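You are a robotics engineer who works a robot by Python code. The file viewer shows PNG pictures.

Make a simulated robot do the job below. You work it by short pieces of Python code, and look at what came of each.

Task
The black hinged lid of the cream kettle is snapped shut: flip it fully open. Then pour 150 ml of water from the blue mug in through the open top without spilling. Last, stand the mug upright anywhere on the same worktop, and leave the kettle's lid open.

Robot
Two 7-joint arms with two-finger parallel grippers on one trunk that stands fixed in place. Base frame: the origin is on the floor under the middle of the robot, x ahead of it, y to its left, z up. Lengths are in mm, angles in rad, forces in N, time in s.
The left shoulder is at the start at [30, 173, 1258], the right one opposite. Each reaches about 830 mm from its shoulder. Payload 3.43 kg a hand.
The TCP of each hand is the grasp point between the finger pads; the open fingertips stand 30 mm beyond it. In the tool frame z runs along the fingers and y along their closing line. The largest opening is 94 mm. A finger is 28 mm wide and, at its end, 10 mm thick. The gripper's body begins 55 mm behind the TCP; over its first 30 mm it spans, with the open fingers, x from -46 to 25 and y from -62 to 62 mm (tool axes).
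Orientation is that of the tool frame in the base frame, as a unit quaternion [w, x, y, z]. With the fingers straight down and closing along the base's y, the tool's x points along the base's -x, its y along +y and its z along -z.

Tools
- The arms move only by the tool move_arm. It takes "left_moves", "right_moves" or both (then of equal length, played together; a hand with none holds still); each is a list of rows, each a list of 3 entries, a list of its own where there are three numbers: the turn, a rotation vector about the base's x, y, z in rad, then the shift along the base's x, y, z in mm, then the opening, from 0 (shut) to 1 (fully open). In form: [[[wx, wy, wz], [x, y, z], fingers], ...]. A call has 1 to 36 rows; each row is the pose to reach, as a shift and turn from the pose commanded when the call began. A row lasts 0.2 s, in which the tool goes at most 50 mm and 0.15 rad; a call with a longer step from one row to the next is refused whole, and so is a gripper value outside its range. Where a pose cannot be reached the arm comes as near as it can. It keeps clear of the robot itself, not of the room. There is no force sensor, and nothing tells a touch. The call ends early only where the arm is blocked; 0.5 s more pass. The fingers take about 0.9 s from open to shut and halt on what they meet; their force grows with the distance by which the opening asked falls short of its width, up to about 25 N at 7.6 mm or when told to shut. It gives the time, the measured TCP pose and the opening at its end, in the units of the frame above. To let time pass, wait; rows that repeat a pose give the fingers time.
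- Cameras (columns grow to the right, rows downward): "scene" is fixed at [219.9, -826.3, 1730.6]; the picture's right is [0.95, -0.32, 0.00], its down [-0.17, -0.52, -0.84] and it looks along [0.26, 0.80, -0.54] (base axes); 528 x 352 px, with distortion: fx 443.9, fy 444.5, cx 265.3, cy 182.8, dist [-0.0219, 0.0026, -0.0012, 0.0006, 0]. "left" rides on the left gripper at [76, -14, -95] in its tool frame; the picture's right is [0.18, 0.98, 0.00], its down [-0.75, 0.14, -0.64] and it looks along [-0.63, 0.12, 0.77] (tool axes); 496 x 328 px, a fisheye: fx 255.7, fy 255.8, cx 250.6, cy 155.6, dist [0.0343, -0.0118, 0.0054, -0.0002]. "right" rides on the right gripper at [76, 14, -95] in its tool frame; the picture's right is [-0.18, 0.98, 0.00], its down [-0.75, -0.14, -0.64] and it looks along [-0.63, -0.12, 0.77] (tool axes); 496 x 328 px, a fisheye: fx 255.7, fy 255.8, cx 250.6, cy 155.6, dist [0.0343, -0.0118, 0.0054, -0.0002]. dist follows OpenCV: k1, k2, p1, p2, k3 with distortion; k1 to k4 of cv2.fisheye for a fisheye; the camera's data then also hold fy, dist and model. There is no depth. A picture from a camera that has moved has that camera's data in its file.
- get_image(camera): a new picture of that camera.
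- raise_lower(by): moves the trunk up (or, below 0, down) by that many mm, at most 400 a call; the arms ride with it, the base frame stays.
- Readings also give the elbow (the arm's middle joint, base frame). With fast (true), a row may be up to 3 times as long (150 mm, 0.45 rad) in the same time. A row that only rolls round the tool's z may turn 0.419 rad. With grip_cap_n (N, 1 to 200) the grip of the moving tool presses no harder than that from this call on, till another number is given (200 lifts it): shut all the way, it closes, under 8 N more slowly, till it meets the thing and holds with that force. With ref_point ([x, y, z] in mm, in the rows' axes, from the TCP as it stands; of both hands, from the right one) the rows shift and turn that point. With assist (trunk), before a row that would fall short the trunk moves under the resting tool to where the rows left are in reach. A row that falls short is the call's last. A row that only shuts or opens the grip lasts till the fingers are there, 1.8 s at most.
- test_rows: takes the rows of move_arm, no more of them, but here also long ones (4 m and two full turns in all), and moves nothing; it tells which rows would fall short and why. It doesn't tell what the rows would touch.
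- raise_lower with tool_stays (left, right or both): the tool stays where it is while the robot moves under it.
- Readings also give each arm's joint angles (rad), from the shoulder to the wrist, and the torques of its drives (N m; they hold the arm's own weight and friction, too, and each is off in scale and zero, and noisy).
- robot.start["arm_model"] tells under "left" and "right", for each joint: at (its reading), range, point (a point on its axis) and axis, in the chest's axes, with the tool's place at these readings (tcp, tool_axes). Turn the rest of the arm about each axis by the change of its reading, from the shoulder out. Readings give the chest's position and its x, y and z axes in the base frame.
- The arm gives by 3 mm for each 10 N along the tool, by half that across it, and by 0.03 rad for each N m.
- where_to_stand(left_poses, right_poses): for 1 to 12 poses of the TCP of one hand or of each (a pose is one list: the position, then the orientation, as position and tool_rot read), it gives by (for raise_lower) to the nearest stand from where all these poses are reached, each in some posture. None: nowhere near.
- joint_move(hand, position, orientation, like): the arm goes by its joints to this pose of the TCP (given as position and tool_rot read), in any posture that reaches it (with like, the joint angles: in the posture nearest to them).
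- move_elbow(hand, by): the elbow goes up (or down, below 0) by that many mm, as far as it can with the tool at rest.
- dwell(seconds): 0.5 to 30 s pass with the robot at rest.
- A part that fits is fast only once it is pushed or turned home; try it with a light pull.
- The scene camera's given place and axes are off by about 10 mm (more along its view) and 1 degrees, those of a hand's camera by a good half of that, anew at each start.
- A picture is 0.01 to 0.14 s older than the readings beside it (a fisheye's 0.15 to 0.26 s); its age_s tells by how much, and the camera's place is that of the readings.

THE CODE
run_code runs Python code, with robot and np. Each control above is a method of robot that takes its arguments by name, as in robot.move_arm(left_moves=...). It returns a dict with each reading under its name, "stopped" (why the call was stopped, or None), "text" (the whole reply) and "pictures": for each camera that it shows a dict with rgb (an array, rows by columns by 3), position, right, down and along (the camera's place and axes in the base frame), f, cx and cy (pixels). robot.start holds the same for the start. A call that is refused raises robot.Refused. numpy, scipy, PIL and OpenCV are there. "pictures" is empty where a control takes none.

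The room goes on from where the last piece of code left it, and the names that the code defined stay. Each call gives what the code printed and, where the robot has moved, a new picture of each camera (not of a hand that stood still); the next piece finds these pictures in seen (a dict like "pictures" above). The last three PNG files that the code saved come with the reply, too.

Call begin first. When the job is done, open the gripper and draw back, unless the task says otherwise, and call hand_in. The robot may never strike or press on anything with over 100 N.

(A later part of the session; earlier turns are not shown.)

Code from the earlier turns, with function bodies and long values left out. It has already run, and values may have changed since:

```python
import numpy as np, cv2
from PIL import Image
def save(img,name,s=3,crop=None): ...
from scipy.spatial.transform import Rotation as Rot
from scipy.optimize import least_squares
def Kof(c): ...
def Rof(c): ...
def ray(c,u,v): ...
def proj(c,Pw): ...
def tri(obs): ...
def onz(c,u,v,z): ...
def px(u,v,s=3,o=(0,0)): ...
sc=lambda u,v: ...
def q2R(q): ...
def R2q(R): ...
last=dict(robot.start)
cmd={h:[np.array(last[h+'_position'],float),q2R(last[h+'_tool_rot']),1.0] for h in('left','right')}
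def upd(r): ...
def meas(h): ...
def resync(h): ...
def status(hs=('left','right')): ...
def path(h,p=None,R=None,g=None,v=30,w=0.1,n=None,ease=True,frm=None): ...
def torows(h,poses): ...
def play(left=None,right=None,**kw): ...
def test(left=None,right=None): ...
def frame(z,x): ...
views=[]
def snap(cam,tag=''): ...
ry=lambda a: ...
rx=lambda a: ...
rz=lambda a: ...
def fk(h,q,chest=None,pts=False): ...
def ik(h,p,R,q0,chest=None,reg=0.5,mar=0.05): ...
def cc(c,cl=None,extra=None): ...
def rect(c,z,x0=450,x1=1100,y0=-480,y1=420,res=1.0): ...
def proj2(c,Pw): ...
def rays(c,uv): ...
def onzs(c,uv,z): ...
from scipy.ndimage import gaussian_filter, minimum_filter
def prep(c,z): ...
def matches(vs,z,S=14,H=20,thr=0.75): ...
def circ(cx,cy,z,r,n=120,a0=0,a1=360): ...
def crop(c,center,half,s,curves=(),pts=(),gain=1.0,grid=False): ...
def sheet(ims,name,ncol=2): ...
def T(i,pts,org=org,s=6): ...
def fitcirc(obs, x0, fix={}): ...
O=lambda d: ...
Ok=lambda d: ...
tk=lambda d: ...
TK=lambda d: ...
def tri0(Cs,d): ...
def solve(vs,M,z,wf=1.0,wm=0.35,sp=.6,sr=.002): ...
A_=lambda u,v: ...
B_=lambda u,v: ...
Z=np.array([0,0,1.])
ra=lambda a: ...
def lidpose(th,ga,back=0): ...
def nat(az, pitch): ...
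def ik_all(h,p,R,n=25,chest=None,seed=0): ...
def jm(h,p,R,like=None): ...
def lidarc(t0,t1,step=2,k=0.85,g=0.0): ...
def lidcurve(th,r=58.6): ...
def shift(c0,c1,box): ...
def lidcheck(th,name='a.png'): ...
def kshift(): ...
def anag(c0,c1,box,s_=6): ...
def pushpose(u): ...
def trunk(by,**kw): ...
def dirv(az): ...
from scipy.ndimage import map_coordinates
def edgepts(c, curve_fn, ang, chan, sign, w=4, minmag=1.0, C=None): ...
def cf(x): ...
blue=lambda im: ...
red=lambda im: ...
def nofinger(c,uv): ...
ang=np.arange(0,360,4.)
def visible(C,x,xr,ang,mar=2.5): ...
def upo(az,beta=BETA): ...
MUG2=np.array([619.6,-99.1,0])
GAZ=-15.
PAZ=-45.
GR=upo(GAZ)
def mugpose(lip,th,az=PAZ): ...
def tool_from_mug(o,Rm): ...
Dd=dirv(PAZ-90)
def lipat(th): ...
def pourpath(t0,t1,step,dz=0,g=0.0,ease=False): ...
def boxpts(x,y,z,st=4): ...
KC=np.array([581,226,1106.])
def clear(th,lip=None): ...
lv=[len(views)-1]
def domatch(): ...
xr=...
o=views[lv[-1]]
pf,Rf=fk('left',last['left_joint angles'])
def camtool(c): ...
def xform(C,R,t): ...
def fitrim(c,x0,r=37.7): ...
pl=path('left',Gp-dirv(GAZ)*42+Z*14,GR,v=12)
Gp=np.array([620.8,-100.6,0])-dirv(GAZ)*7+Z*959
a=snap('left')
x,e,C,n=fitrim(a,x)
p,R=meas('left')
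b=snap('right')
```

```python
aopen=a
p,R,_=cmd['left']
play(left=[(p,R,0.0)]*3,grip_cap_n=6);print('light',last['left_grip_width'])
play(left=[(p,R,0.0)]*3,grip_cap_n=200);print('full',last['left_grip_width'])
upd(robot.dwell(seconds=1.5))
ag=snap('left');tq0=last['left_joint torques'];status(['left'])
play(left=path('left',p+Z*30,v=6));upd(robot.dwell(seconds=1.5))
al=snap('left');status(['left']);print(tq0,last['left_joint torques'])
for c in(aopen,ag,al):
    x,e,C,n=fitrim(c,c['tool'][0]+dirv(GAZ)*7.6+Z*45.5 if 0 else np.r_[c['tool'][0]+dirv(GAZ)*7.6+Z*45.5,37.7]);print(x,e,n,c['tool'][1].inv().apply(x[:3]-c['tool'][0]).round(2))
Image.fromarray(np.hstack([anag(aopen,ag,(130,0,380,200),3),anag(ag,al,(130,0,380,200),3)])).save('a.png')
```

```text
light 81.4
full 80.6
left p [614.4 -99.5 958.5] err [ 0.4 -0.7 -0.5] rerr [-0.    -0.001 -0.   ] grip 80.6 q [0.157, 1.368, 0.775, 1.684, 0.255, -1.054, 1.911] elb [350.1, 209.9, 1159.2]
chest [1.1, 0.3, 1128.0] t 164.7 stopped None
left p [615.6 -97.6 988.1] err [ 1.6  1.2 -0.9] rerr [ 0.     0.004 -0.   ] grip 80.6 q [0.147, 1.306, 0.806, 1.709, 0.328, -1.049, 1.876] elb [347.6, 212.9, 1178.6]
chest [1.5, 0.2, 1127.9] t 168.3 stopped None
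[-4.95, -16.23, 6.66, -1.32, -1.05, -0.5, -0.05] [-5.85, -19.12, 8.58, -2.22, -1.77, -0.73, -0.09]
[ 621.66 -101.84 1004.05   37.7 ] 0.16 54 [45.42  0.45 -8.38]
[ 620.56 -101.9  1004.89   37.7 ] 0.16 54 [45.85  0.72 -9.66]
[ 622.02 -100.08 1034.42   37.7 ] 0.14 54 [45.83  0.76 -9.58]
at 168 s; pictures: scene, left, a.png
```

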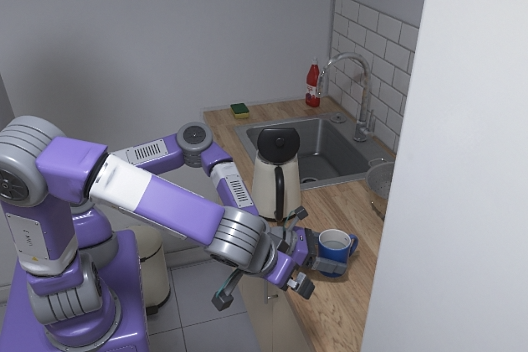

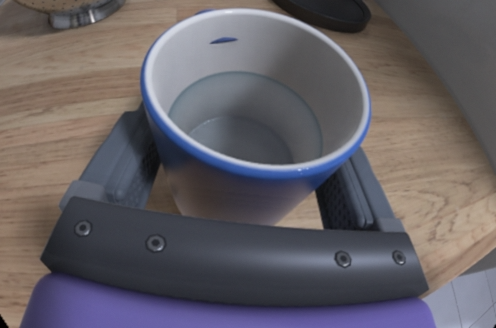

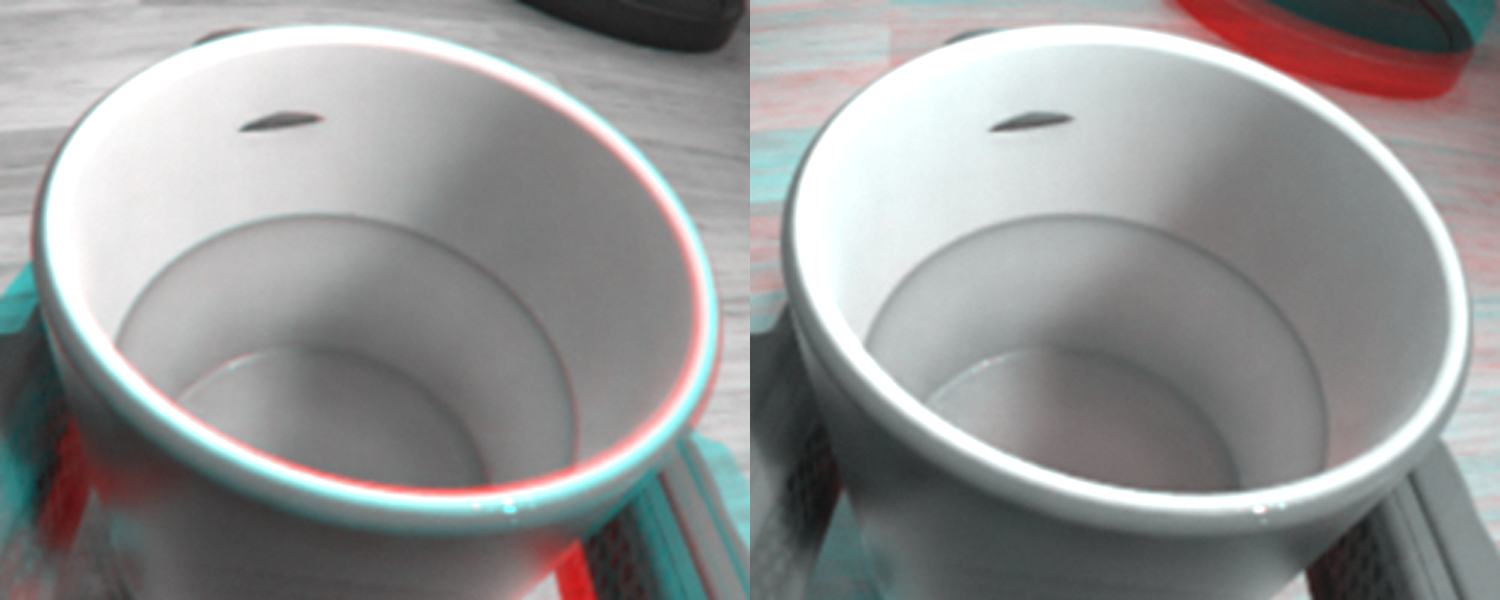

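```python
# outer taper from the side view of the right camera
c=views[55];C=cc(c);im=blue(c['rgb'].astype(float));rows=[]
ax0=np.array([716.3,-34.6]);dv=ax0-C['position'][:2];D0=np.linalg.norm(dv);dv/=D0;nv=np.array([-dv[1],dv[0]])
for z in np.arange(918,1002,8.):
    e=[]
    for sg in(-1,1):
        s_=np.arange(32,46,.1);Pw=np.c_[ax0[0]+sg*s_*nv[0],ax0[1]+sg*s_*nv[1],np.full(len(s_),z)]
        pr=np.mean([map_coordinates(im,proj2(C,Pw+Z*k)[:,::-1].T,order=1) for k in(-1,0,1)],0);g=gaussian_filter(pr,5,order=1);e.append(s_[g.argmin()])
    print(z,np.round(e,1),round(D0*np.sin(np.mean(np.arctan(np.array(e)/D0))),2))
# in-hand pose of the mug (tool frame), rim circle with free normal
Rnom=GR.inv()*rz(GAZ)
def mugcam(c,x):
    Rm=Rnom*Rot.from_rotvec([x[3],x[4],0]);return xform(camtool(c),Rm.inv(),-Rm.inv().apply(x[:3]))
def fitpose(c,x0,r=37.7,wn=0.):
    x=np.array(x0,float)
    for w in(5,3,2.5):
        uv=edgepts(c,cf([0,0,0,r]),np.arange(0,360,3.),blue,1,w,3,mugcam(c,x))[0]
        s=least_squares(lambda y:np.r_[np.hypot(*onzs(mugcam(c,y),uv,0)[:,:2].T)-r,wn*(y[3:]-np.array(x0)[3:])],x,loss='soft_l1',f_scale=.2,x_scale=[1,1,1,.01,.01]);x=s.x
    return x,np.std(s.fun),len(uv)
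def fitwater(c,x,d0,r0):
    C=mugcam(c,x);y=np.array([0,0,-d0,r0])
    for w in(6,3,2.5):
        uv=edgepts(c,cf(y),visible(C,y,[0,0,0,37.7],np.arange(0,360,2.),1.5),red,1,w,1.5,C)[0]
        y,e=fitcirc([(C,uv)],y,{0:0,1:0})
    return y,e,uv,C
for c in(aopen,ag,al):
    x,e,n=fitpose(c,[45.8,.7,-9.5,0,0]);print(x.round(3),round(e,2),n)
    y,e,uv,C=fitwater(c,x,32.4,34.8);print('  water',y,e,len(uv))
    x,e,n=fitpose(c,[45.8,.7,-9.5,0,0],wn=1e4);y,e,uv,C=fitwater(c,x,32.4,34.8);print('  fixed normal',x.round(2),y,e,len(uv))
```

```text
918.0 [38. 37.] 36.86
926.0 [37.9 37.1] 36.86
934.0 [38.2 37.3] 37.1
942.0 [38.3 37.6] 37.29
950.0 [38.8 37.8] 37.62
958.0 [38.5 41. ] 38.99
966.0 [38.9 42.7] 39.98
974.0 [39.7 43.6] 40.78
982.0 [40.1 42.4] 40.4
990.0 [40.  38.7] 38.61
998.0 [40.1 38.9] 38.76
[45.417  0.495 -8.359  0.005 -0.003] 0.14 72
  water [  0.     0.   -33.36  34.48] 0.13 93
  fixed normal [45.42  0.44 -8.38  0.   -0.  ] [  0.     0.   -33.16  34.4 ] 0.06 93
[45.862  0.764 -9.651  0.004 -0.002] 0.14 72
  water [  0.     0.   -33.36  34.49] 0.13 94
  fixed normal [45.85  0.73 -9.64  0.   -0.  ] [  0.     0.   -33.24  34.44] 0.06 93
[45.869  0.762 -9.641  0.003 -0.001] 0.14 72
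  water [  0.     0.   -33.34  34.49] 0.1 93
  fixed normal [45.88  0.72 -9.65  0.   -0.  ] [  0.     0.   -33.27  34.46] 0.06 93
at 168 s; pictures: none, as the robot has not moved
```

```python
XM,_,_=fitpose(al,[45.8,.7,-9.5,0,0],wn=1e4);C=mugcam(al,XM)
rin=lambda d:34.6+0.025*(33.3-d)
for uv in((240,116.5),(263.2,126.5),(283,144.7)):
    d=rays(C,uv)[0];p=onzs(C,uv,-33.8)[0];h=d[:2]/1.333;d2=np.r_[h,-np.sqrt(1-h@h)]
    t=np.arange(0,90,.1);Q=p+t[:,None]*d2;k=np.argmax(np.hypot(Q[:,0],Q[:,1])>rin(-Q[:,2]));print('floor depth',Q[k].round(1))
DB=88.
dd=np.arange(0.05,DB,.1)
def vol_level(d): return (np.pi*rin(dd)**2*(dd>d)).sum()*.1/1000
def vol_tilt(th,head=0.):
    t=np.radians(th);r=rin(dd);y0=(rin(0)*np.sin(t)-(dd+.5)*np.cos(t)-head)/np.sin(t)   # water where y>y0
    y0=np.clip(y0/r,-1,1);return (r*r*(np.arccos(y0)-y0*np.sqrt(1-y0*y0))).sum()*.1/1000
V0=vol_level(33.3);print('V0',V0,[(d,round(V0-vol_level(d),1)) for d in(60,65,70,72,74,76)])
print([(t,round(V0-vol_tilt(t),1),round(V0-vol_tilt(t,2),1)) for t in(40,44,48,52,56,60,64,68,70,72,73,74,75,76)])
R_in_mug=Rnom.inv();t_in_mug=-Rnom.inv().apply(XM[:3]);print(t_in_mug)
p,R,_=cmd['left']
pl=path('left',[590,-60,1310],GR,v=22);test(left=pl);play(left=pl);status(['left'])
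pB,RB=tool_from_mug(*mugpose(lipat(0),0))
pl=path('left',[pB[0],pB[1],1310],RB,v=18);test(left=pl);play(left=pl);status(['left'])
```

```text
floor depth [ 33.3   0.8 -87.4]
floor depth [ 30.  -14.3 -90.4]
floor depth [ 19.1 -27.1 -90.6]
V0 197.70228388110107 [(60, np.float64(98.5)), (65, np.float64(116.5)), (70, np.float64(134.4)), (72, np.float64(141.5)), (74, np.float64(148.6)), (76, np.float64(155.7))]
[(40, np.float64(-16.5), np.float64(-26.3)), (44, np.float64(0.1), np.float64(-10.3)), (48, np.float64(18.8), np.float64(7.7)), (52, np.float64(40.5), np.float64(28.5)), (56, np.float64(64.6), np.float64(52.3)), (60, np.float64(88.3), np.float64(76.4)), (64, np.float64(110.5), np.float64(99.2)), (68, np.float64(130.9), np.float64(120.4)), (70, np.float64(140.3), np.float64(130.3)), (72, np.float64(149.3), np.float64(139.7)), (73, np.float64(153.6), np.float64(144.2)), (74, np.float64(157.7), np.float64(148.6)), (75, np.float64(161.7), np.float64(152.8)), (76, np.float64(165.6), np.float64(157.0))]
[ -6.62637174   0.72318477 -46.40912441]
left every row is in reach
left p [ 590.7  -59.9 1309.7] err [ 0.7  0.1 -0.3] rerr [ 0.     0.004 -0.   ] grip 80.6 q [0.106, 0.7, 1.101, 1.58, 1.225, -0.916, 1.271] elb [250.9, 247.3, 1352.0]
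chest [1.6, 0.1, 1127.7] t 173.3 stopped None
left every row is in reach
left p [ 615.6  269.3 1310.7] err [-0.5 -1.1  0.7] rerr [0.002 0.002 0.004] grip 80.6 q [0.906, 1.042, 1.861, 1.1, 2.222, -1.082, -0.579] elb [222.8, 414.3, 1222.7]
chest [1.6, 0.4, 1127.7] t 179.1 stopped None
at 179 s; pictures: scene, left
```

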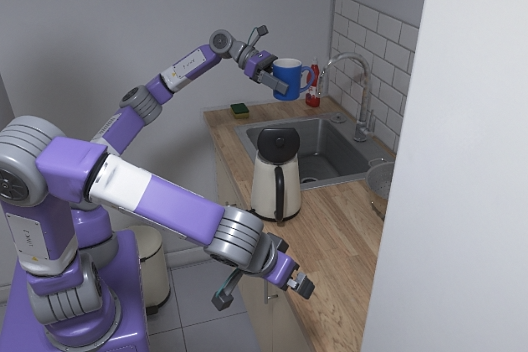

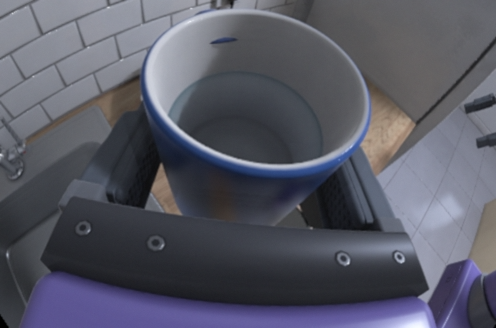

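```python
pr=path('right',[395,120,1180],nat(30,40),v=35);test(right=pr);play(right=pr);status()
play(left=path('left',pB+Z*12,RB,v=15))
def pourpath(t0,t1,step,dz=0,g=0.0,ease=True):
    n=int(np.ceil(abs(t1-t0)/step*(1.5 if ease else 1)));ss=np.linspace(0,1,n+1)[1:]
    if ease: ss=3*ss**2-2*ss**3
    return [(*tool_from_mug(*mugpose(lipat(t),t)),g) for t in t0+(t1-t0)*ss]
def lipat(th): return KC-Dd*18+Z*np.interp(th,[0,30,44,60,75,90],[122,100,76,63,52,48])
upd(robot.dwell(seconds=2));a0=snap('left')
x,e,n=fitpose(a0,XM,wn=1e4);print(x.round(2),e,fitwater(a0,x,33,34.5)[:2])
play(left=pourpath(0,36,3));upd(robot.dwell(seconds=1.5));status(['left'])
a=snap('left');b=snap('right');x,e,n=fitpose(a,XM,wn=1e4);print(x.round(2),e)
def drop(th): return [lipat(th)-Z*k for k in np.arange(0,lipat(th)[2]-1105,4)]
def mugrim(th): o,Rm=mugpose(lipat(th),th);return o+Rm.apply(circ(0,0,0,37.7,60))
sheet([crop(b,[585,235,1170],80,5,[circ(581,226,1105,58.6),drop(36),mugrim(36)],gain=1.4),crop(a,(330,130),133,3,[circ(581,226,1105,58.6),drop(36)],gain=1.4)[:798,:798].repeat(1,0) if 0 else cv2.resize(crop(a,(340,130),150,3,[circ(581,226,1105,58.6),drop(36)],gain=1.4),(800,800))],'a.png')
```

```text
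right right hand would fall short: row 18 (row 18: the arm would meet the robot's body; short by 9.0 mm and 0.0 rad; another posture of the arm reaches the last pose; with assist the robot looks for a place from which the rows are in reach)
left p [ 615.3  269.7 1310.8] err [-0.8 -0.7  0.8] rerr [0.002 0.002 0.004] grip 80.6 q [0.906, 1.04, 1.861, 1.1, 2.22, -1.082, -0.578] elb [222.8, 414.3, 1222.7]
right p [ 394.9  108.8 1178. ] err [ -0.1 -11.2  -2. ] rerr [-0.001  0.006  0.006] grip 94.1 q [-1.848, 0.621, -1.281, 2.152, 1.031, 0.22, -0.784] elb [8.9, -72.9, 1435.3]
chest [1.4, 0.7, 1127.5] t 183.8 stopped None
[46.26  0.94 -9.72 -0.   -0.  ] 0.3135192230098333 (array([  0.  ,   0.  , -33.62,  34.4 ]), 0.16)
left p [ 630.8  284.4 1180.5] err [ 0.6 -0.2 -0.1] rerr [-0.004 -0.002 -0.001] grip 80.6 q [1.134, 1.276, 1.792, 1.524, 1.866, -0.675, -0.986] elb [191.7, 453.3, 1131.3]
chest [1.5, 0.5, 1127.5] t 194.9 stopped None
[45.85  0.8  -9.37  0.    0.  ] 0.14345555952870281
at 195 s; pictures: scene, right, left, a.png
```

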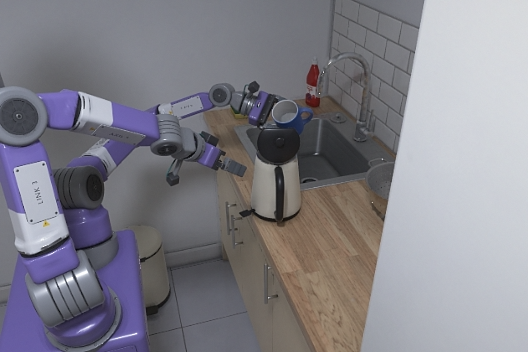

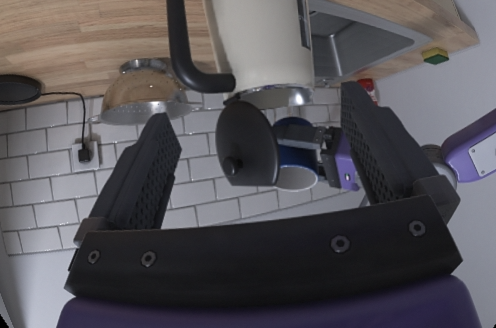

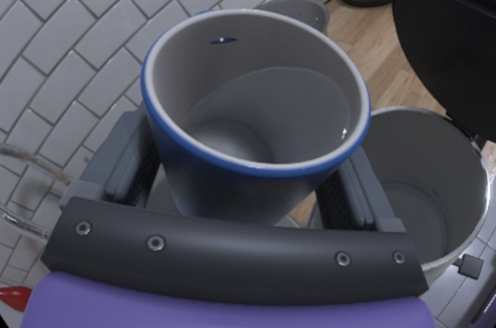

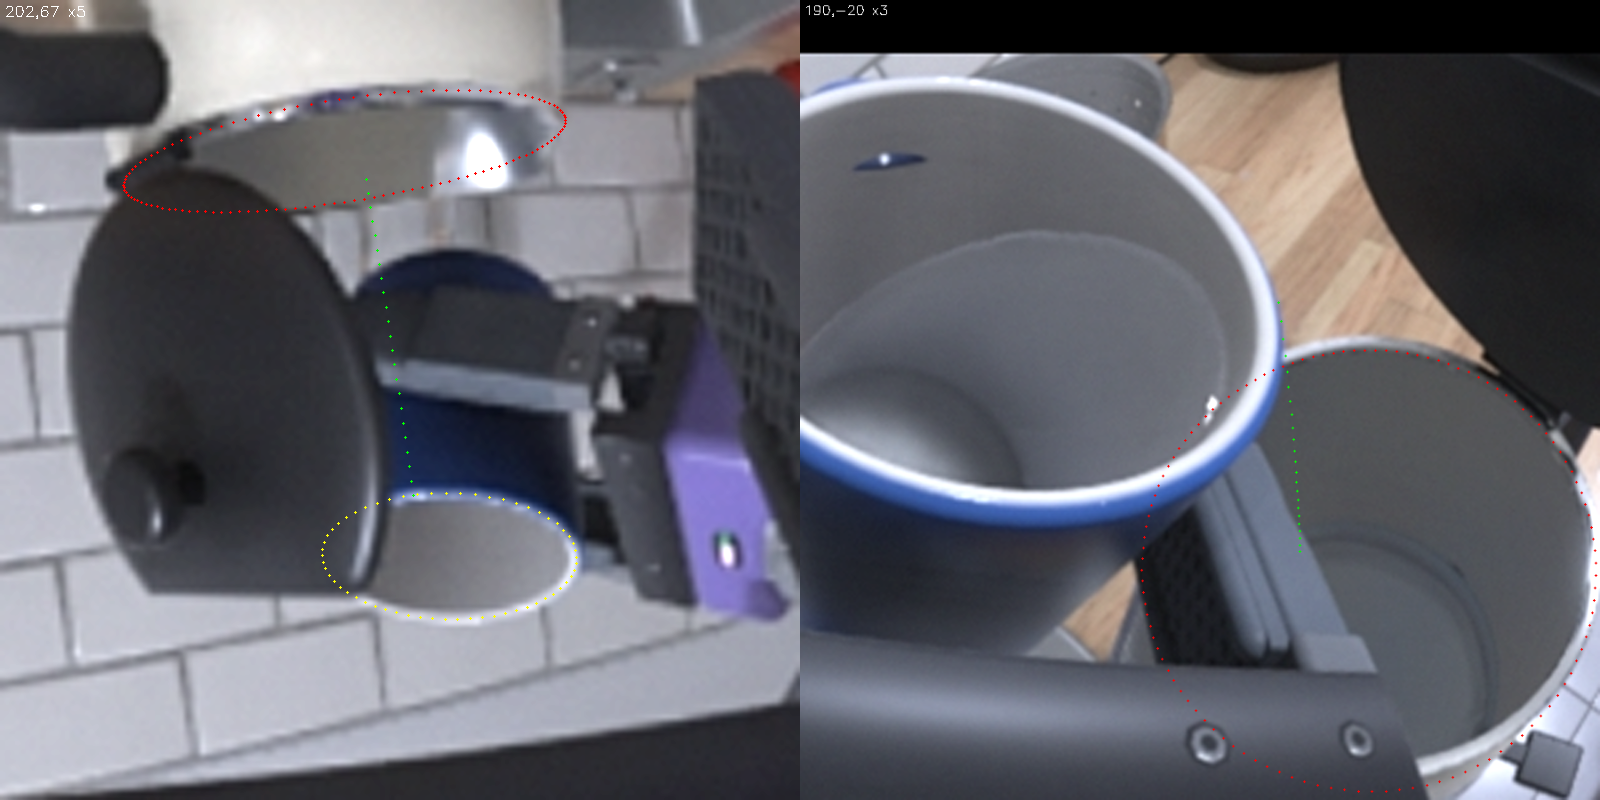

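```python
resync('right')
kb=snap('left')
pl=pourpath(36,44,2,ease=False)+pourpath(44,58,1.8,ease=False)
play(left=pl);t0=last['clock']
ph=[]
for k in range(3):
    a=snap('left');ta=last['clock'];b=snap('right');ph.append((a,b));print(ta-t0,last['clock']-t0)
status(['left'])
# back far enough to stop the flow
play(left=pourpath(58,50,2,ease=False))
sheet([cv2.resize(crop(a,(380,130),110,3,gain=1.5),(600,600)) for a,b in ph]+[crop(b,[585,235,1150],50,6,gain=1.5) for a,b in ph],'a.png',3)
```

```text
0.0 0.0
0.0 0.0
0.0 0.0
left p [ 632.3  285.3 1178.1] err [ 1.1 -0.3 -0.3] rerr [0.001 0.003 0.002] grip 80.6 q [1.178, 1.295, 1.763, 1.623, 1.674, -0.515, -1.173] elb [180.0, 459.8, 1122.0]
chest [1.4, 0.5, 1127.5] t 197.7 stopped None
at 201 s; pictures: scene, left, a.png
```

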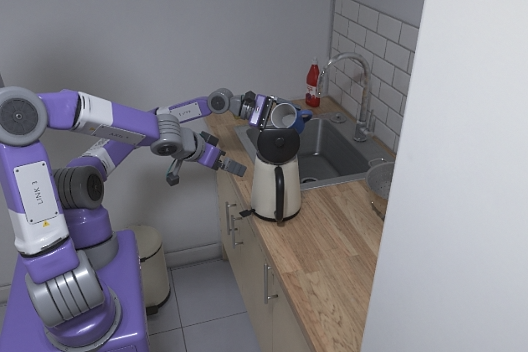

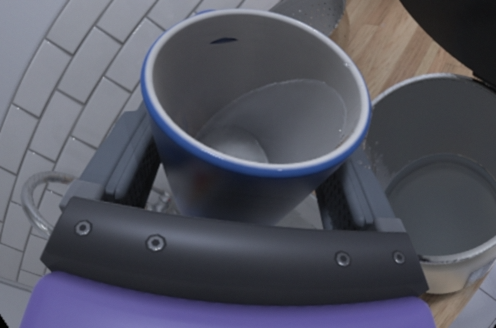

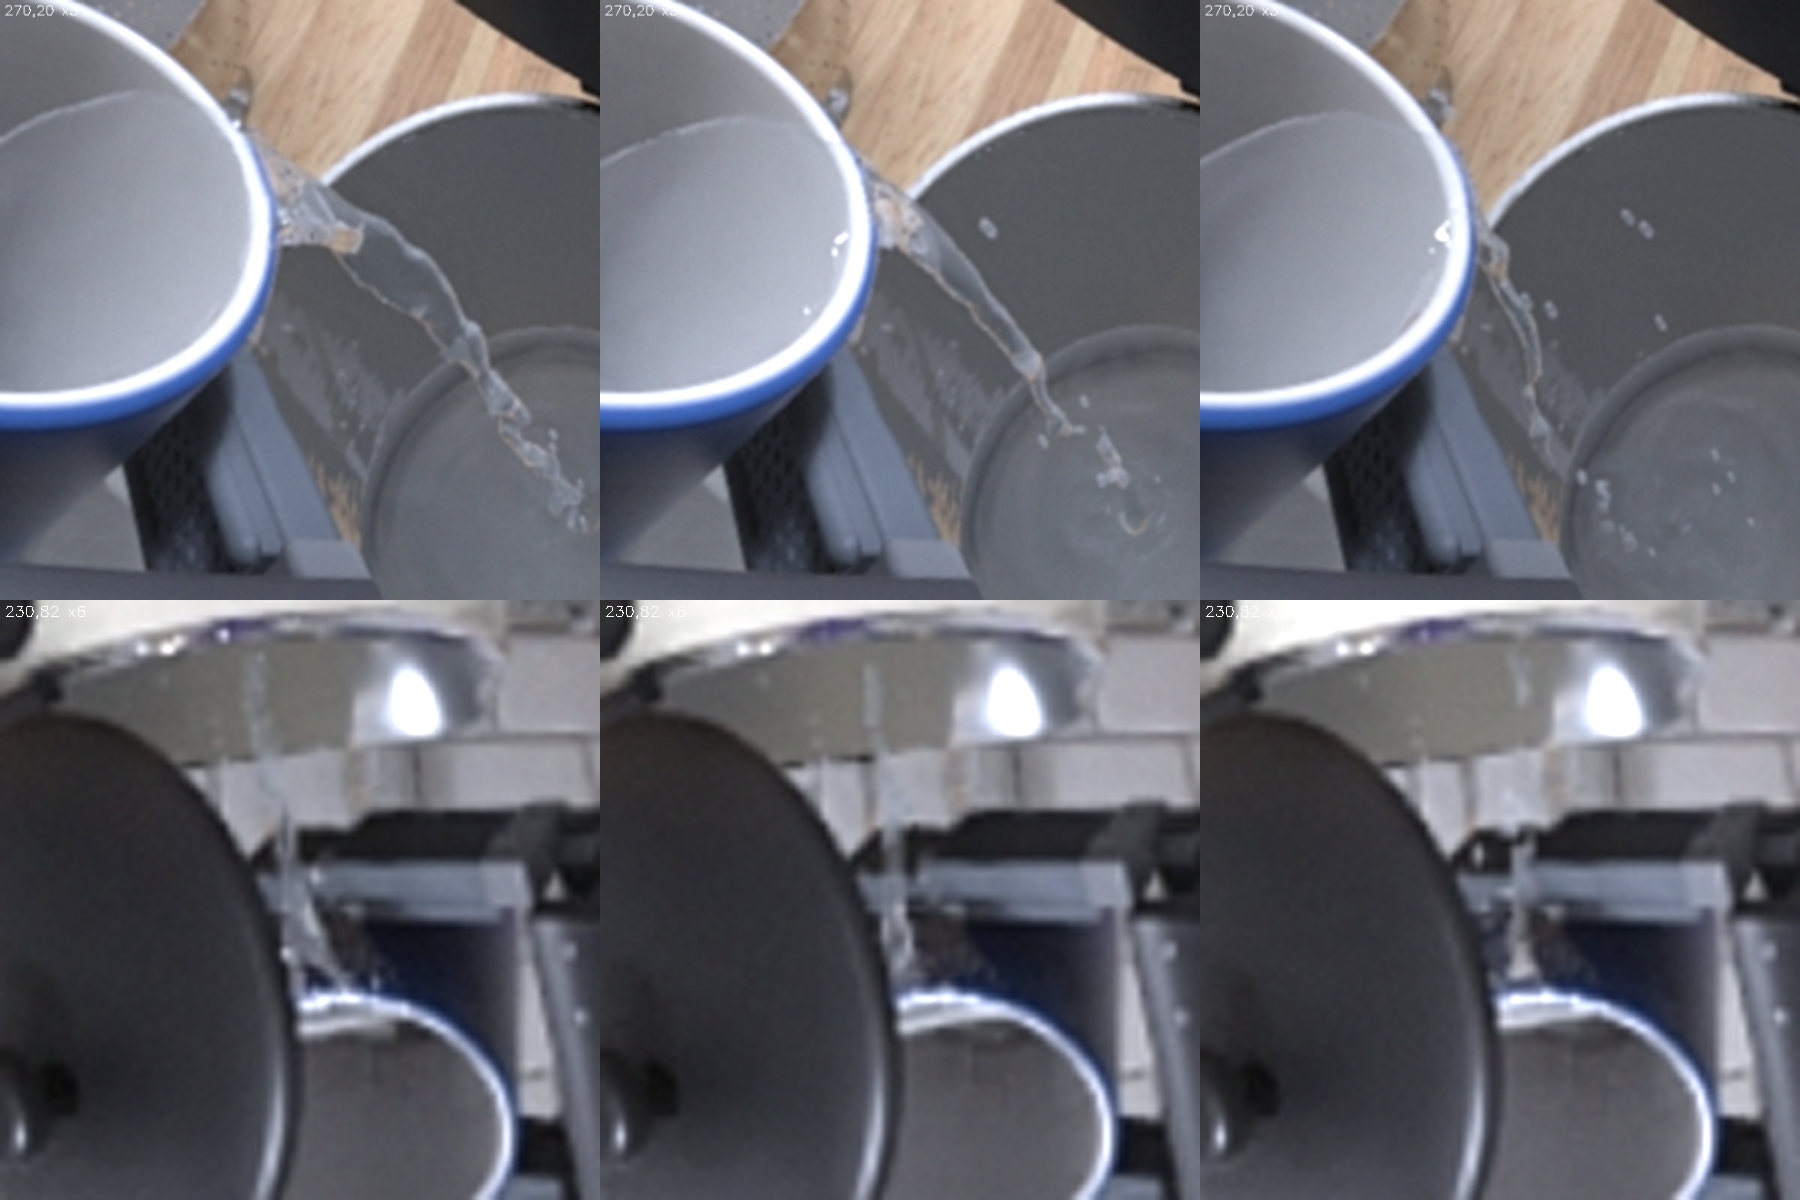

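```python
Fw=dirv(PAZ)
def onplane(c,uv):
    C=xform(camtool(c),c['tool'][1],c['tool'][0]);d=rays(C,uv)[0];o=C['position'];p=o+d*((KC-o)@Fw/(d@Fw));return round((p-KC)@Dd),round(p[2]-1105)
f=lambda u,v:(270+u*220/600,20+v*220/600)
print([onplane(ph[0][0],f(*q)) for q in((275,200),(380,250),(470,350),(510,410),(565,495))])
print([onplane(ph[1][0],f(*q)) for q in((275,200),(350,260),(430,360),(460,425),(510,470))])
print([onplane(ph[2][0],f(*q)) for q in((275,220),(295,270),(330,340),(335,400),(355,460))])
def onwall(c,uv):
    C=xform(camtool(c),c['tool'][1],c['tool'][0]);d=rays(C,uv)[0];t=np.arange(400,0,-.5);Q=C['position']+t[:,None]*d
    k=np.argmax(np.hypot(*(Q-KC)[:,:2].T)<55+(1105-Q[:,2])*.1);p=Q[k];return round((p-KC)@Dd),round((p-KC)@Fw),round(p[2]-1105)
print('wet wall',[onwall(ph[0][0],f(*q)) for q in((275,310),(330,380),(380,420),(355,470))])
a50=snap('left')
play(left=pourpath(50,0,4));upd(robot.dwell(seconds=3))
a1=snap('left');x,e,n=fitpose(a1,XM,wn=1e4);print(x.round(2),e)
y,e,uv,C=fitwater(a1,XM,52,34.2);print(y,e,len(uv),'poured',V0-vol_level(-y[2]))
im=cv2.resize(a1['rgb'][0:200,130:380],None,fx=4,fy=4,interpolation=cv2.INTER_CUBIC)
for q in uv: cv2.circle(im,(int((q[0]-130+.5)*4),int((q[1]+.5)*4)),1,(255,0,0),-1)
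Image.fromarray(im).save('a.png')
save(np.clip(a50['rgb']*1.6,0,255).astype(np.uint8),'b.png',4,(250,30,496,300))
```

```text
[(-18, 63), (-9, 42), (-3, -1), (1, -40), (11, -140)]
[(-18, 63), (-14, 43), (-11, 2), (-12, -38), (-5, -87)]
[(-19, 59), (-22, 47), (-25, 23), (-33, 0), (-41, -37)]
wet wall [(-45, 33, -9), (-49, 36, -61), (-50, 46, -126), (-61, 26, -116)]
[46.27  0.91 -9.58 -0.   -0.  ] 0.2924589445070209
[  0.     0.   -50.02  34.14] 0.17 81 poured 62.053688256131835
at 209 s; pictures: scene, left, a.png, b.png
```

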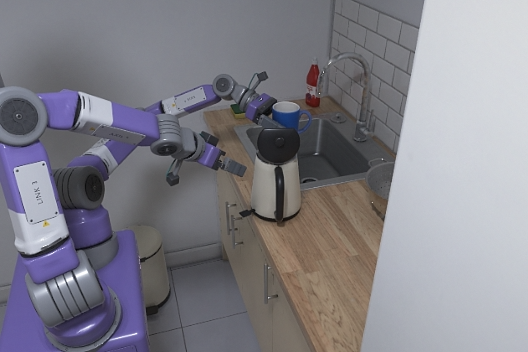

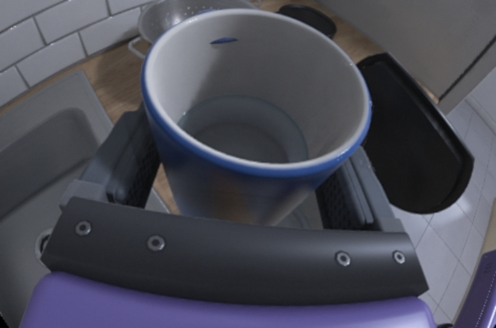

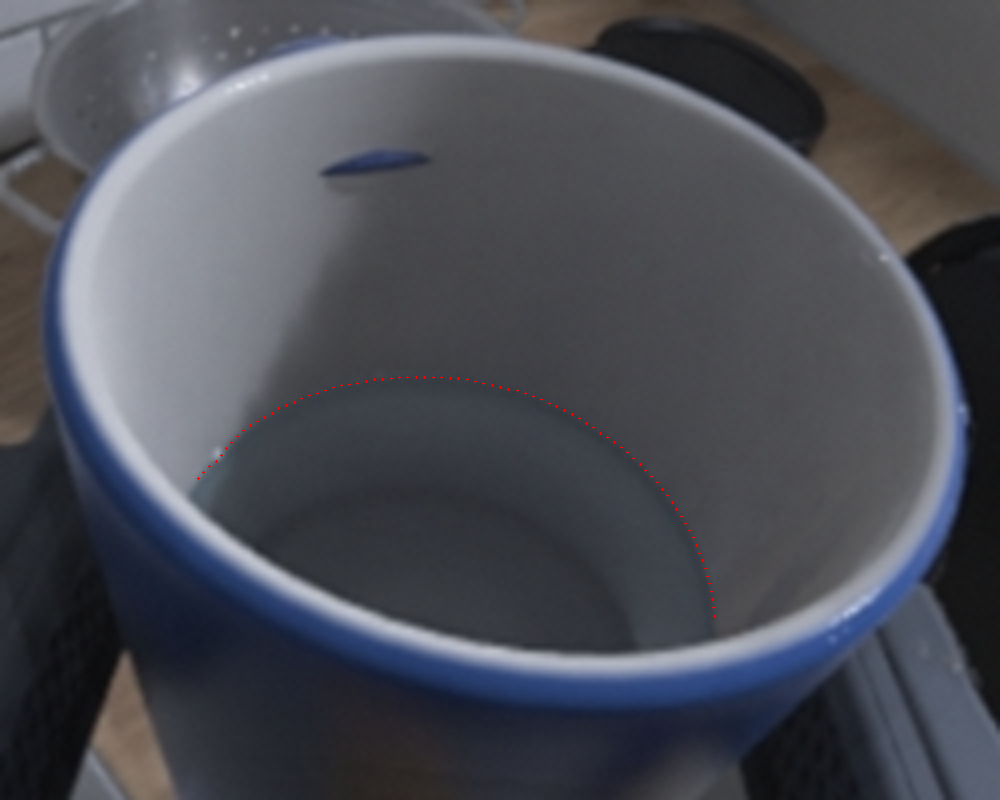

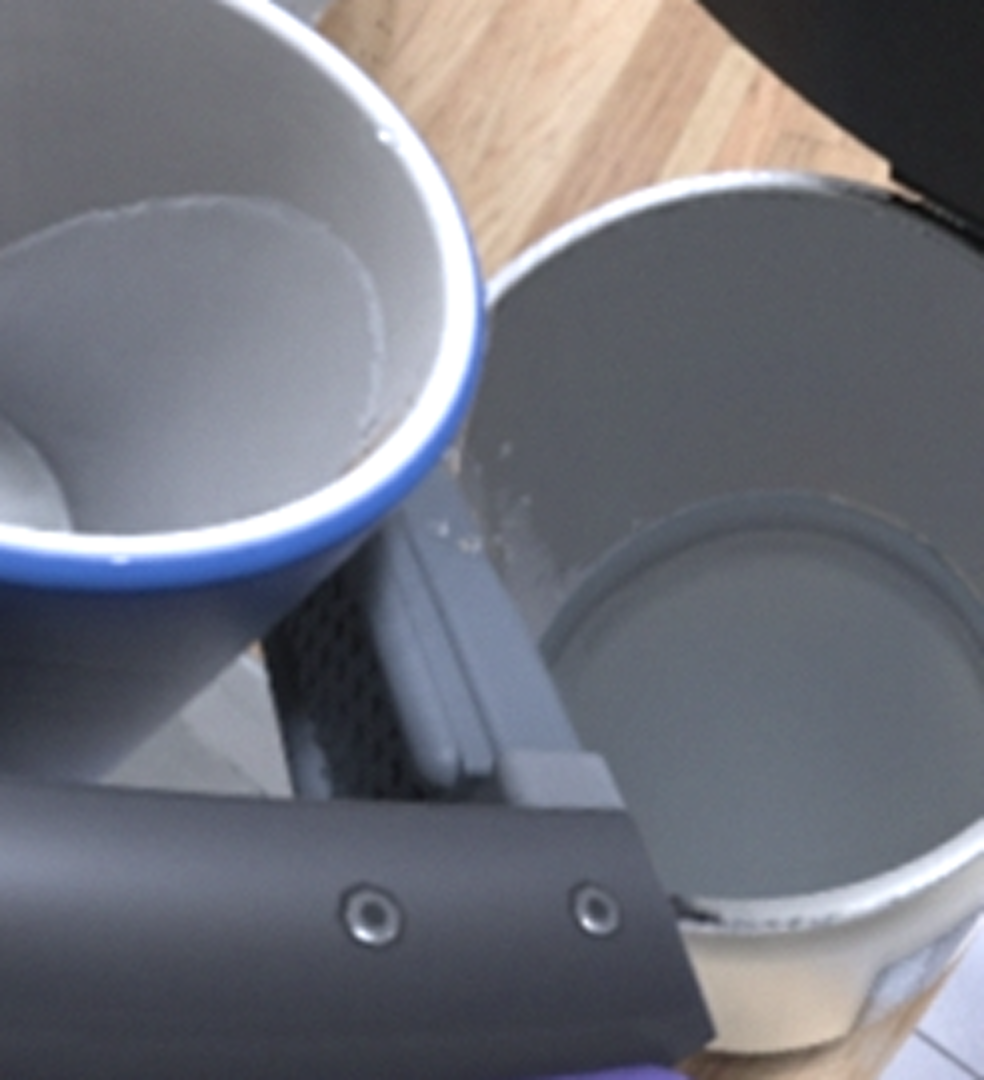

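```python
def level(c,d0,x=None):
    x=XM if x is None else x
    y,e,uv,C=fitwater(c,x,d0,rin(d0))
    s=least_squares(lambda d:np.hypot(*onzs(C,uv,-d[0])[:,:2].T)-rin(d[0]),[d0],loss='soft_l1',f_scale=.2)
    # with a free tilt of the surface
    def f(v):
        d=rays(C,uv);o=C['position'];n=np.array([v[1],v[2],1.]);t=(-v[0]-n@o)/(d@n);Q=o+d*t[:,None]
        return np.r_[np.hypot(Q[:,0],Q[:,1])-rin(-Q[:,2]),v[1:]*10]
    s2=least_squares(f,[d0,0,0],loss='soft_l1',f_scale=.2,x_scale=[1,.01,.01])
    return y[2:].tolist(),s.x.round(2),s2.x.round(3),len(uv)
print(level(al,33),level(a0,33),level(a1,50),sep='\n')
play(left=path('left',[640,400,1240],upo(-60),v=18));upd(robot.dwell(seconds=1));status(['left'])
a=snap('left');s=snap('scene');b=snap('right')
save(np.clip(a['rgb']*1.5,0,255).astype(np.uint8),'a.png',3)
sheet([crop(s,[600,260,960],64,6,gain=1.3),crop(views[0],[600,260,960],64,6,gain=1.3)],'b.png')
```

```text
([-33.27, 34.46], array([33.42]), array([33.542, -0.005, -0.001]), 93)
([-33.11, 34.35], array([33.38]), array([33.594, -0.008,  0.004]), 94)
([-50.02, 34.14], array([50.05]), array([50.102, -0.001,  0.003]), 81)
left p [ 632.1  361.3 1222.1] err [ -7.9 -38.7 -17.9] rerr [0.002 0.004 0.079] grip 80.6 q [0.611, 1.143, 1.836, 0.22, 2.274, -1.595, -1.232] elb [287.3, 351.0, 1214.1]
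chest [1.5, 0.5, 1128.0] t 212.8 stopped None
at 213 s; pictures: scene, left, a.png, b.png
```

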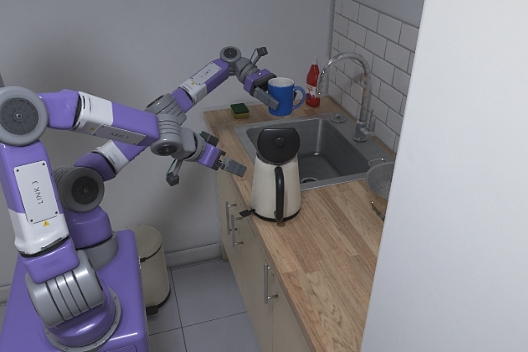

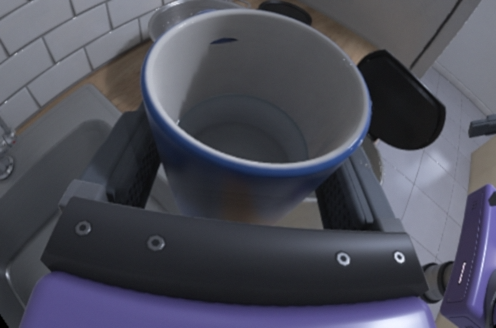

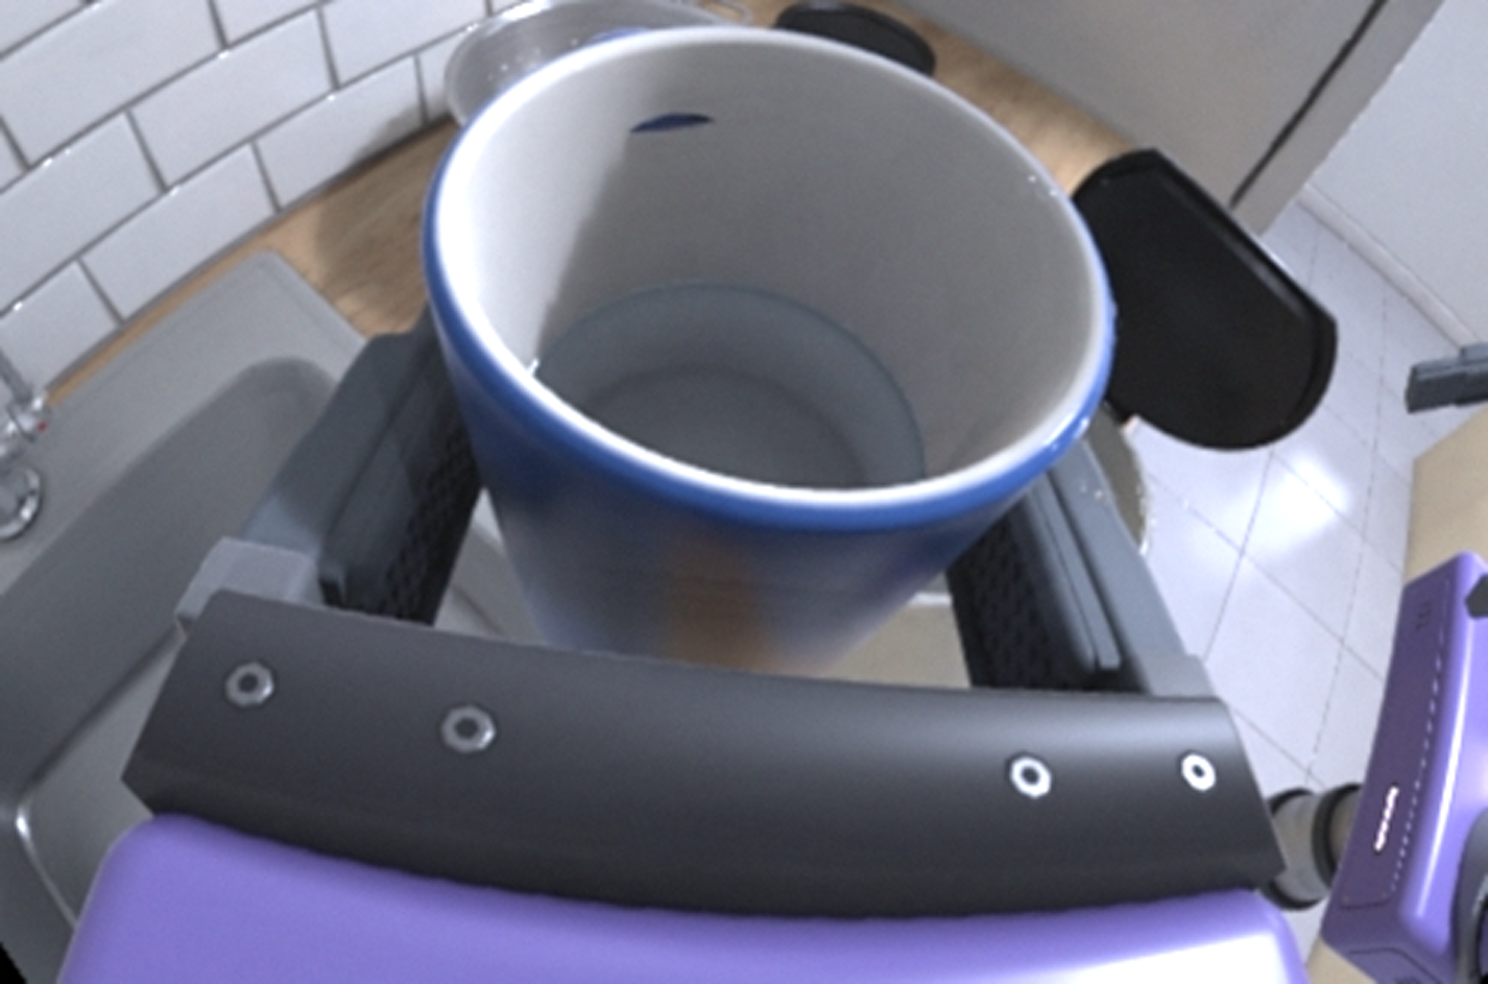

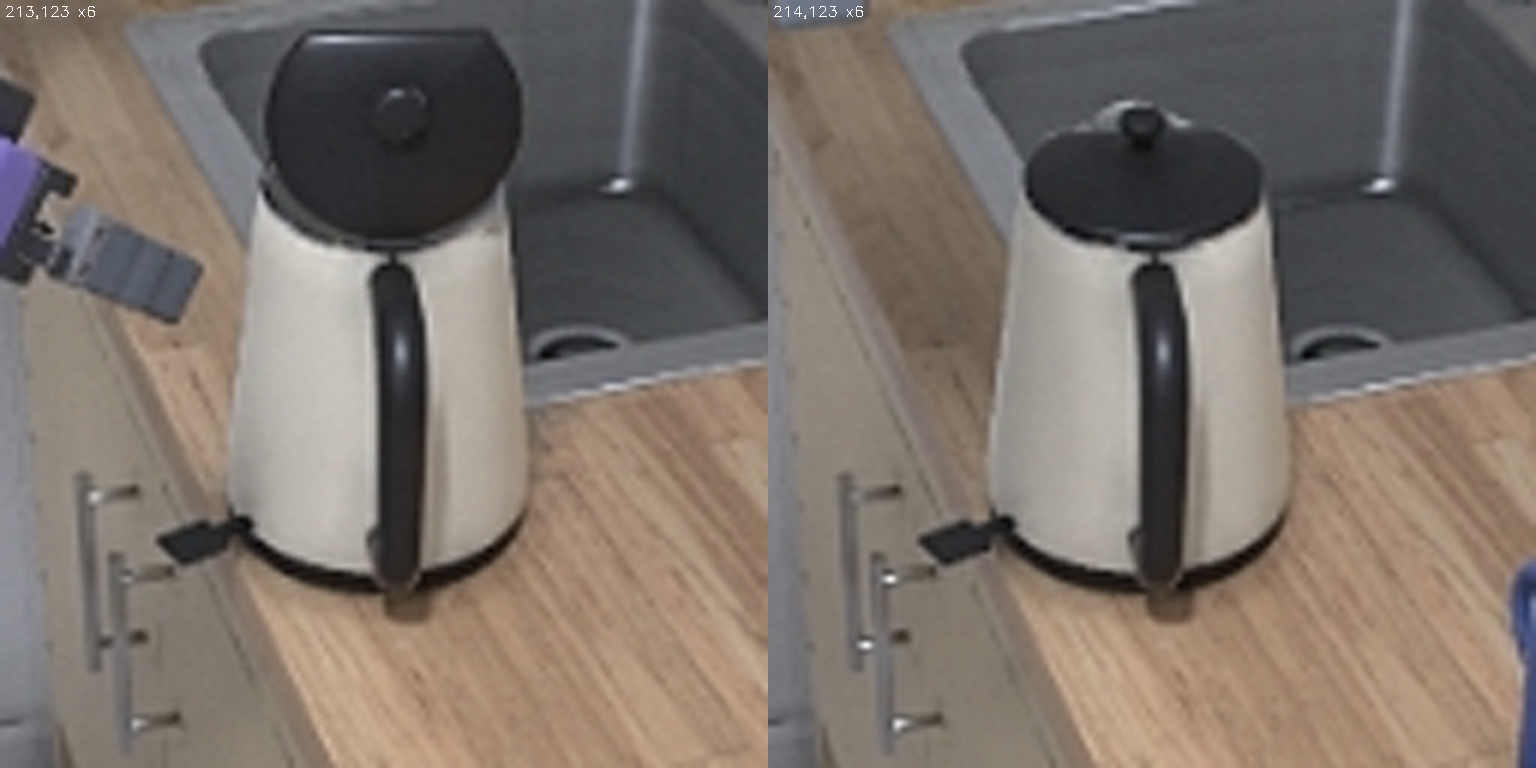

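```python
print('patch at',onzs(cc(s),[px(545,430,6,(213,123))],909))
resync('left');p,R,_=cmd['left']
play(left=path('left',p+[-5,-20,0],v=8));status(['left'])
resync('left')
o,Rm=mugpose(lipat(38)-Dd*105+Fw*10+Z*10,38);pt,Rt=tool_from_mug(o,Rm)
pl=path('left',[650,335,1230],upo(-45),v=12,w=.04);pl+=path('left',pt,Rt,frm=pl[-1],v=12,w=.06);test(left=pl);play(left=pl);status(['left'])
a=snap('left');s=snap('scene')
save(np.clip(a['rgb']*1.3,0,255).astype(np.uint8),'a.png',5,(300,20,496,300))
sheet([crop(s,[660,280,909],32,10,gain=1.3),crop(views[0],[660,280,909],32,10,gain=1.3)],'b.png')
```

```text
patch at [[692.61642859 265.96219007 909.        ]]
left p [ 626.6  340.2 1223.4] err [-0.5 -1.1  1.3] rerr [0. 0. 0.] grip 80.6 q [0.808, 1.21, 1.922, 0.672, 2.251, -1.428, -1.033] elb [259.4, 393.7, 1180.8]
chest [0.4, 0.6, 1128.5] t 213.8 stopped None
left every row is in reach
left p [ 712.8  351.6 1189.1] err [ 0.9 -0.5 -0.1] rerr [-0.001  0.002 -0.007] grip 80.6 q [0.792, 1.323, 1.901, 0.778, 2.005, -0.953, -1.52] elb [272.3, 389.1, 1148.9]
chest [0.6, 0.6, 1128.5] t 219.2 stopped None
at 219 s; pictures: scene, left, a.png, b.png
```

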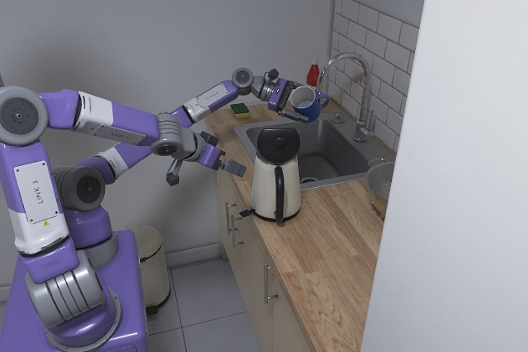

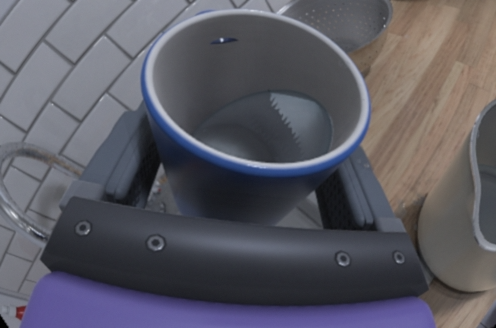

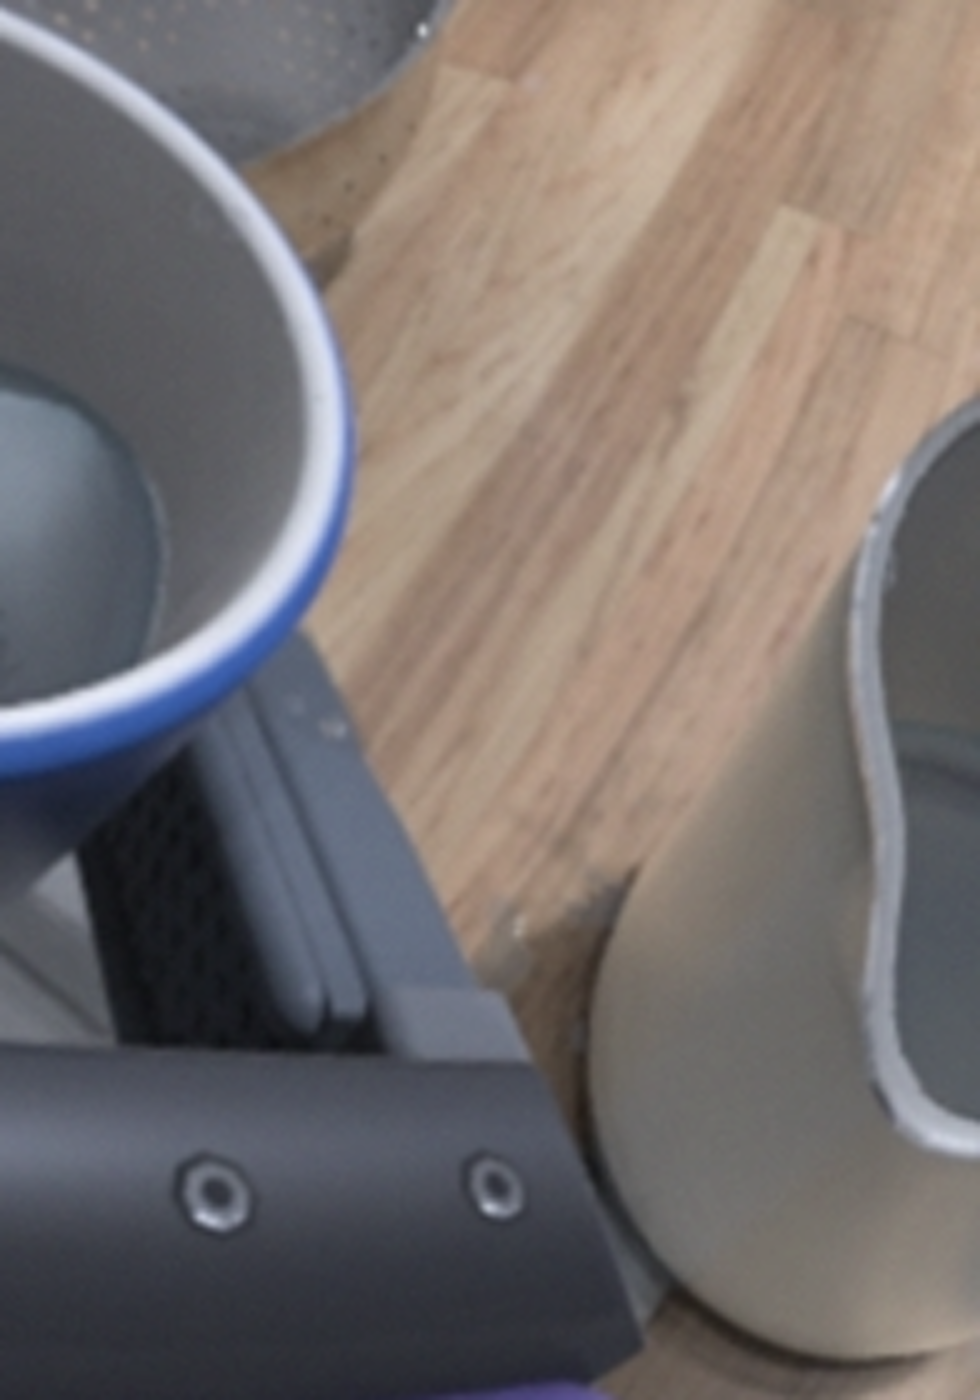

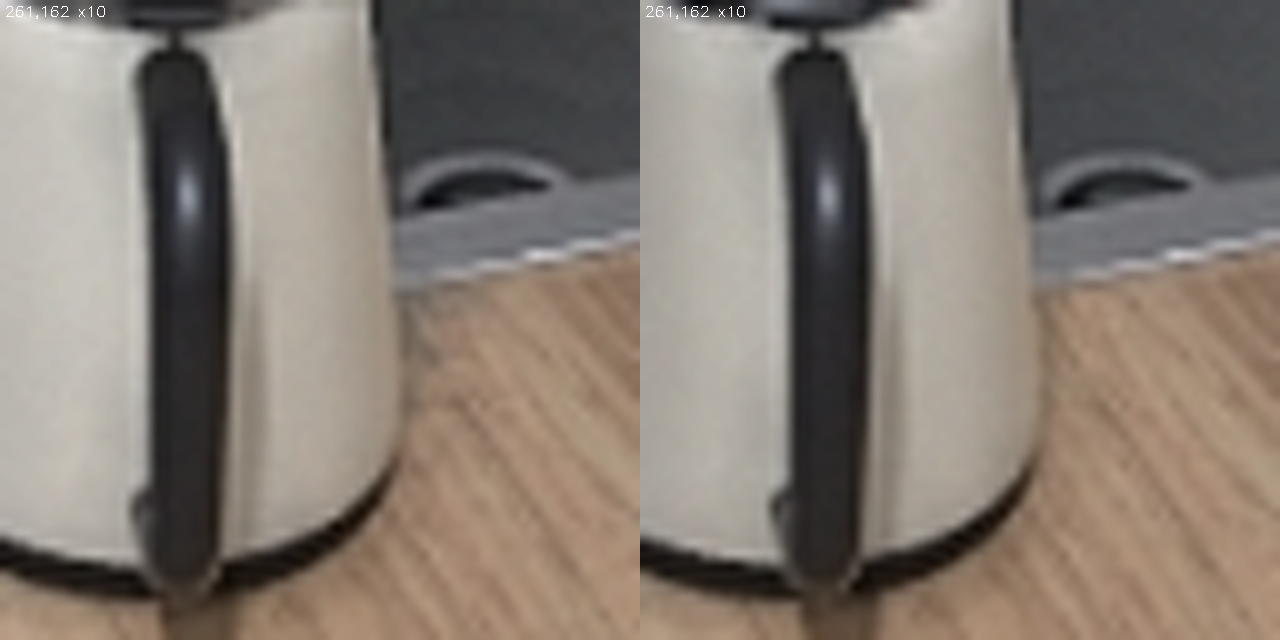

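```python
o,Rm=mugpose(lipat(45)-Dd*150-Fw*25+Z*10,45);pt,Rt=tool_from_mug(o,Rm)
pl=path('left',pt,Rt,v=10,w=.04);test(left=pl);play(left=pl);status(['left'])
a=snap('left')
save(np.clip(a['rgb']*1.3,0,255).astype(np.uint8),'a.png',5,(300,20,496,300))
ims=[rect(cc(c),909,600,800,180,400,.35) for c in(a,views[7],views[5])]
Image.fromarray(np.clip(np.hstack(ims)*1.3,0,255).astype(np.uint8)).save('b.png')
```

```text
left left hand would fall short: row 9 (row 9: the arm is stretched; short by 4.0 mm and 0.0 rad; the last pose is in reach with the trunk moved by 50.0 mm; with assist the robot looks for a place from which the rows are in reach)
left p [ 720.5  403.2 1183. ] err [ 0.8 -6.3 -2.4] rerr [-0.009  0.003  0.002] grip 80.6 q [0.658, 1.271, 1.883, 0.351, 2.154, -1.063, -1.915] elb [294.1, 360.0, 1173.8]
chest [0.8, 0.4, 1128.4] t 221.7 stopped None
at 222 s; pictures: scene, left, a.png, b.png
```

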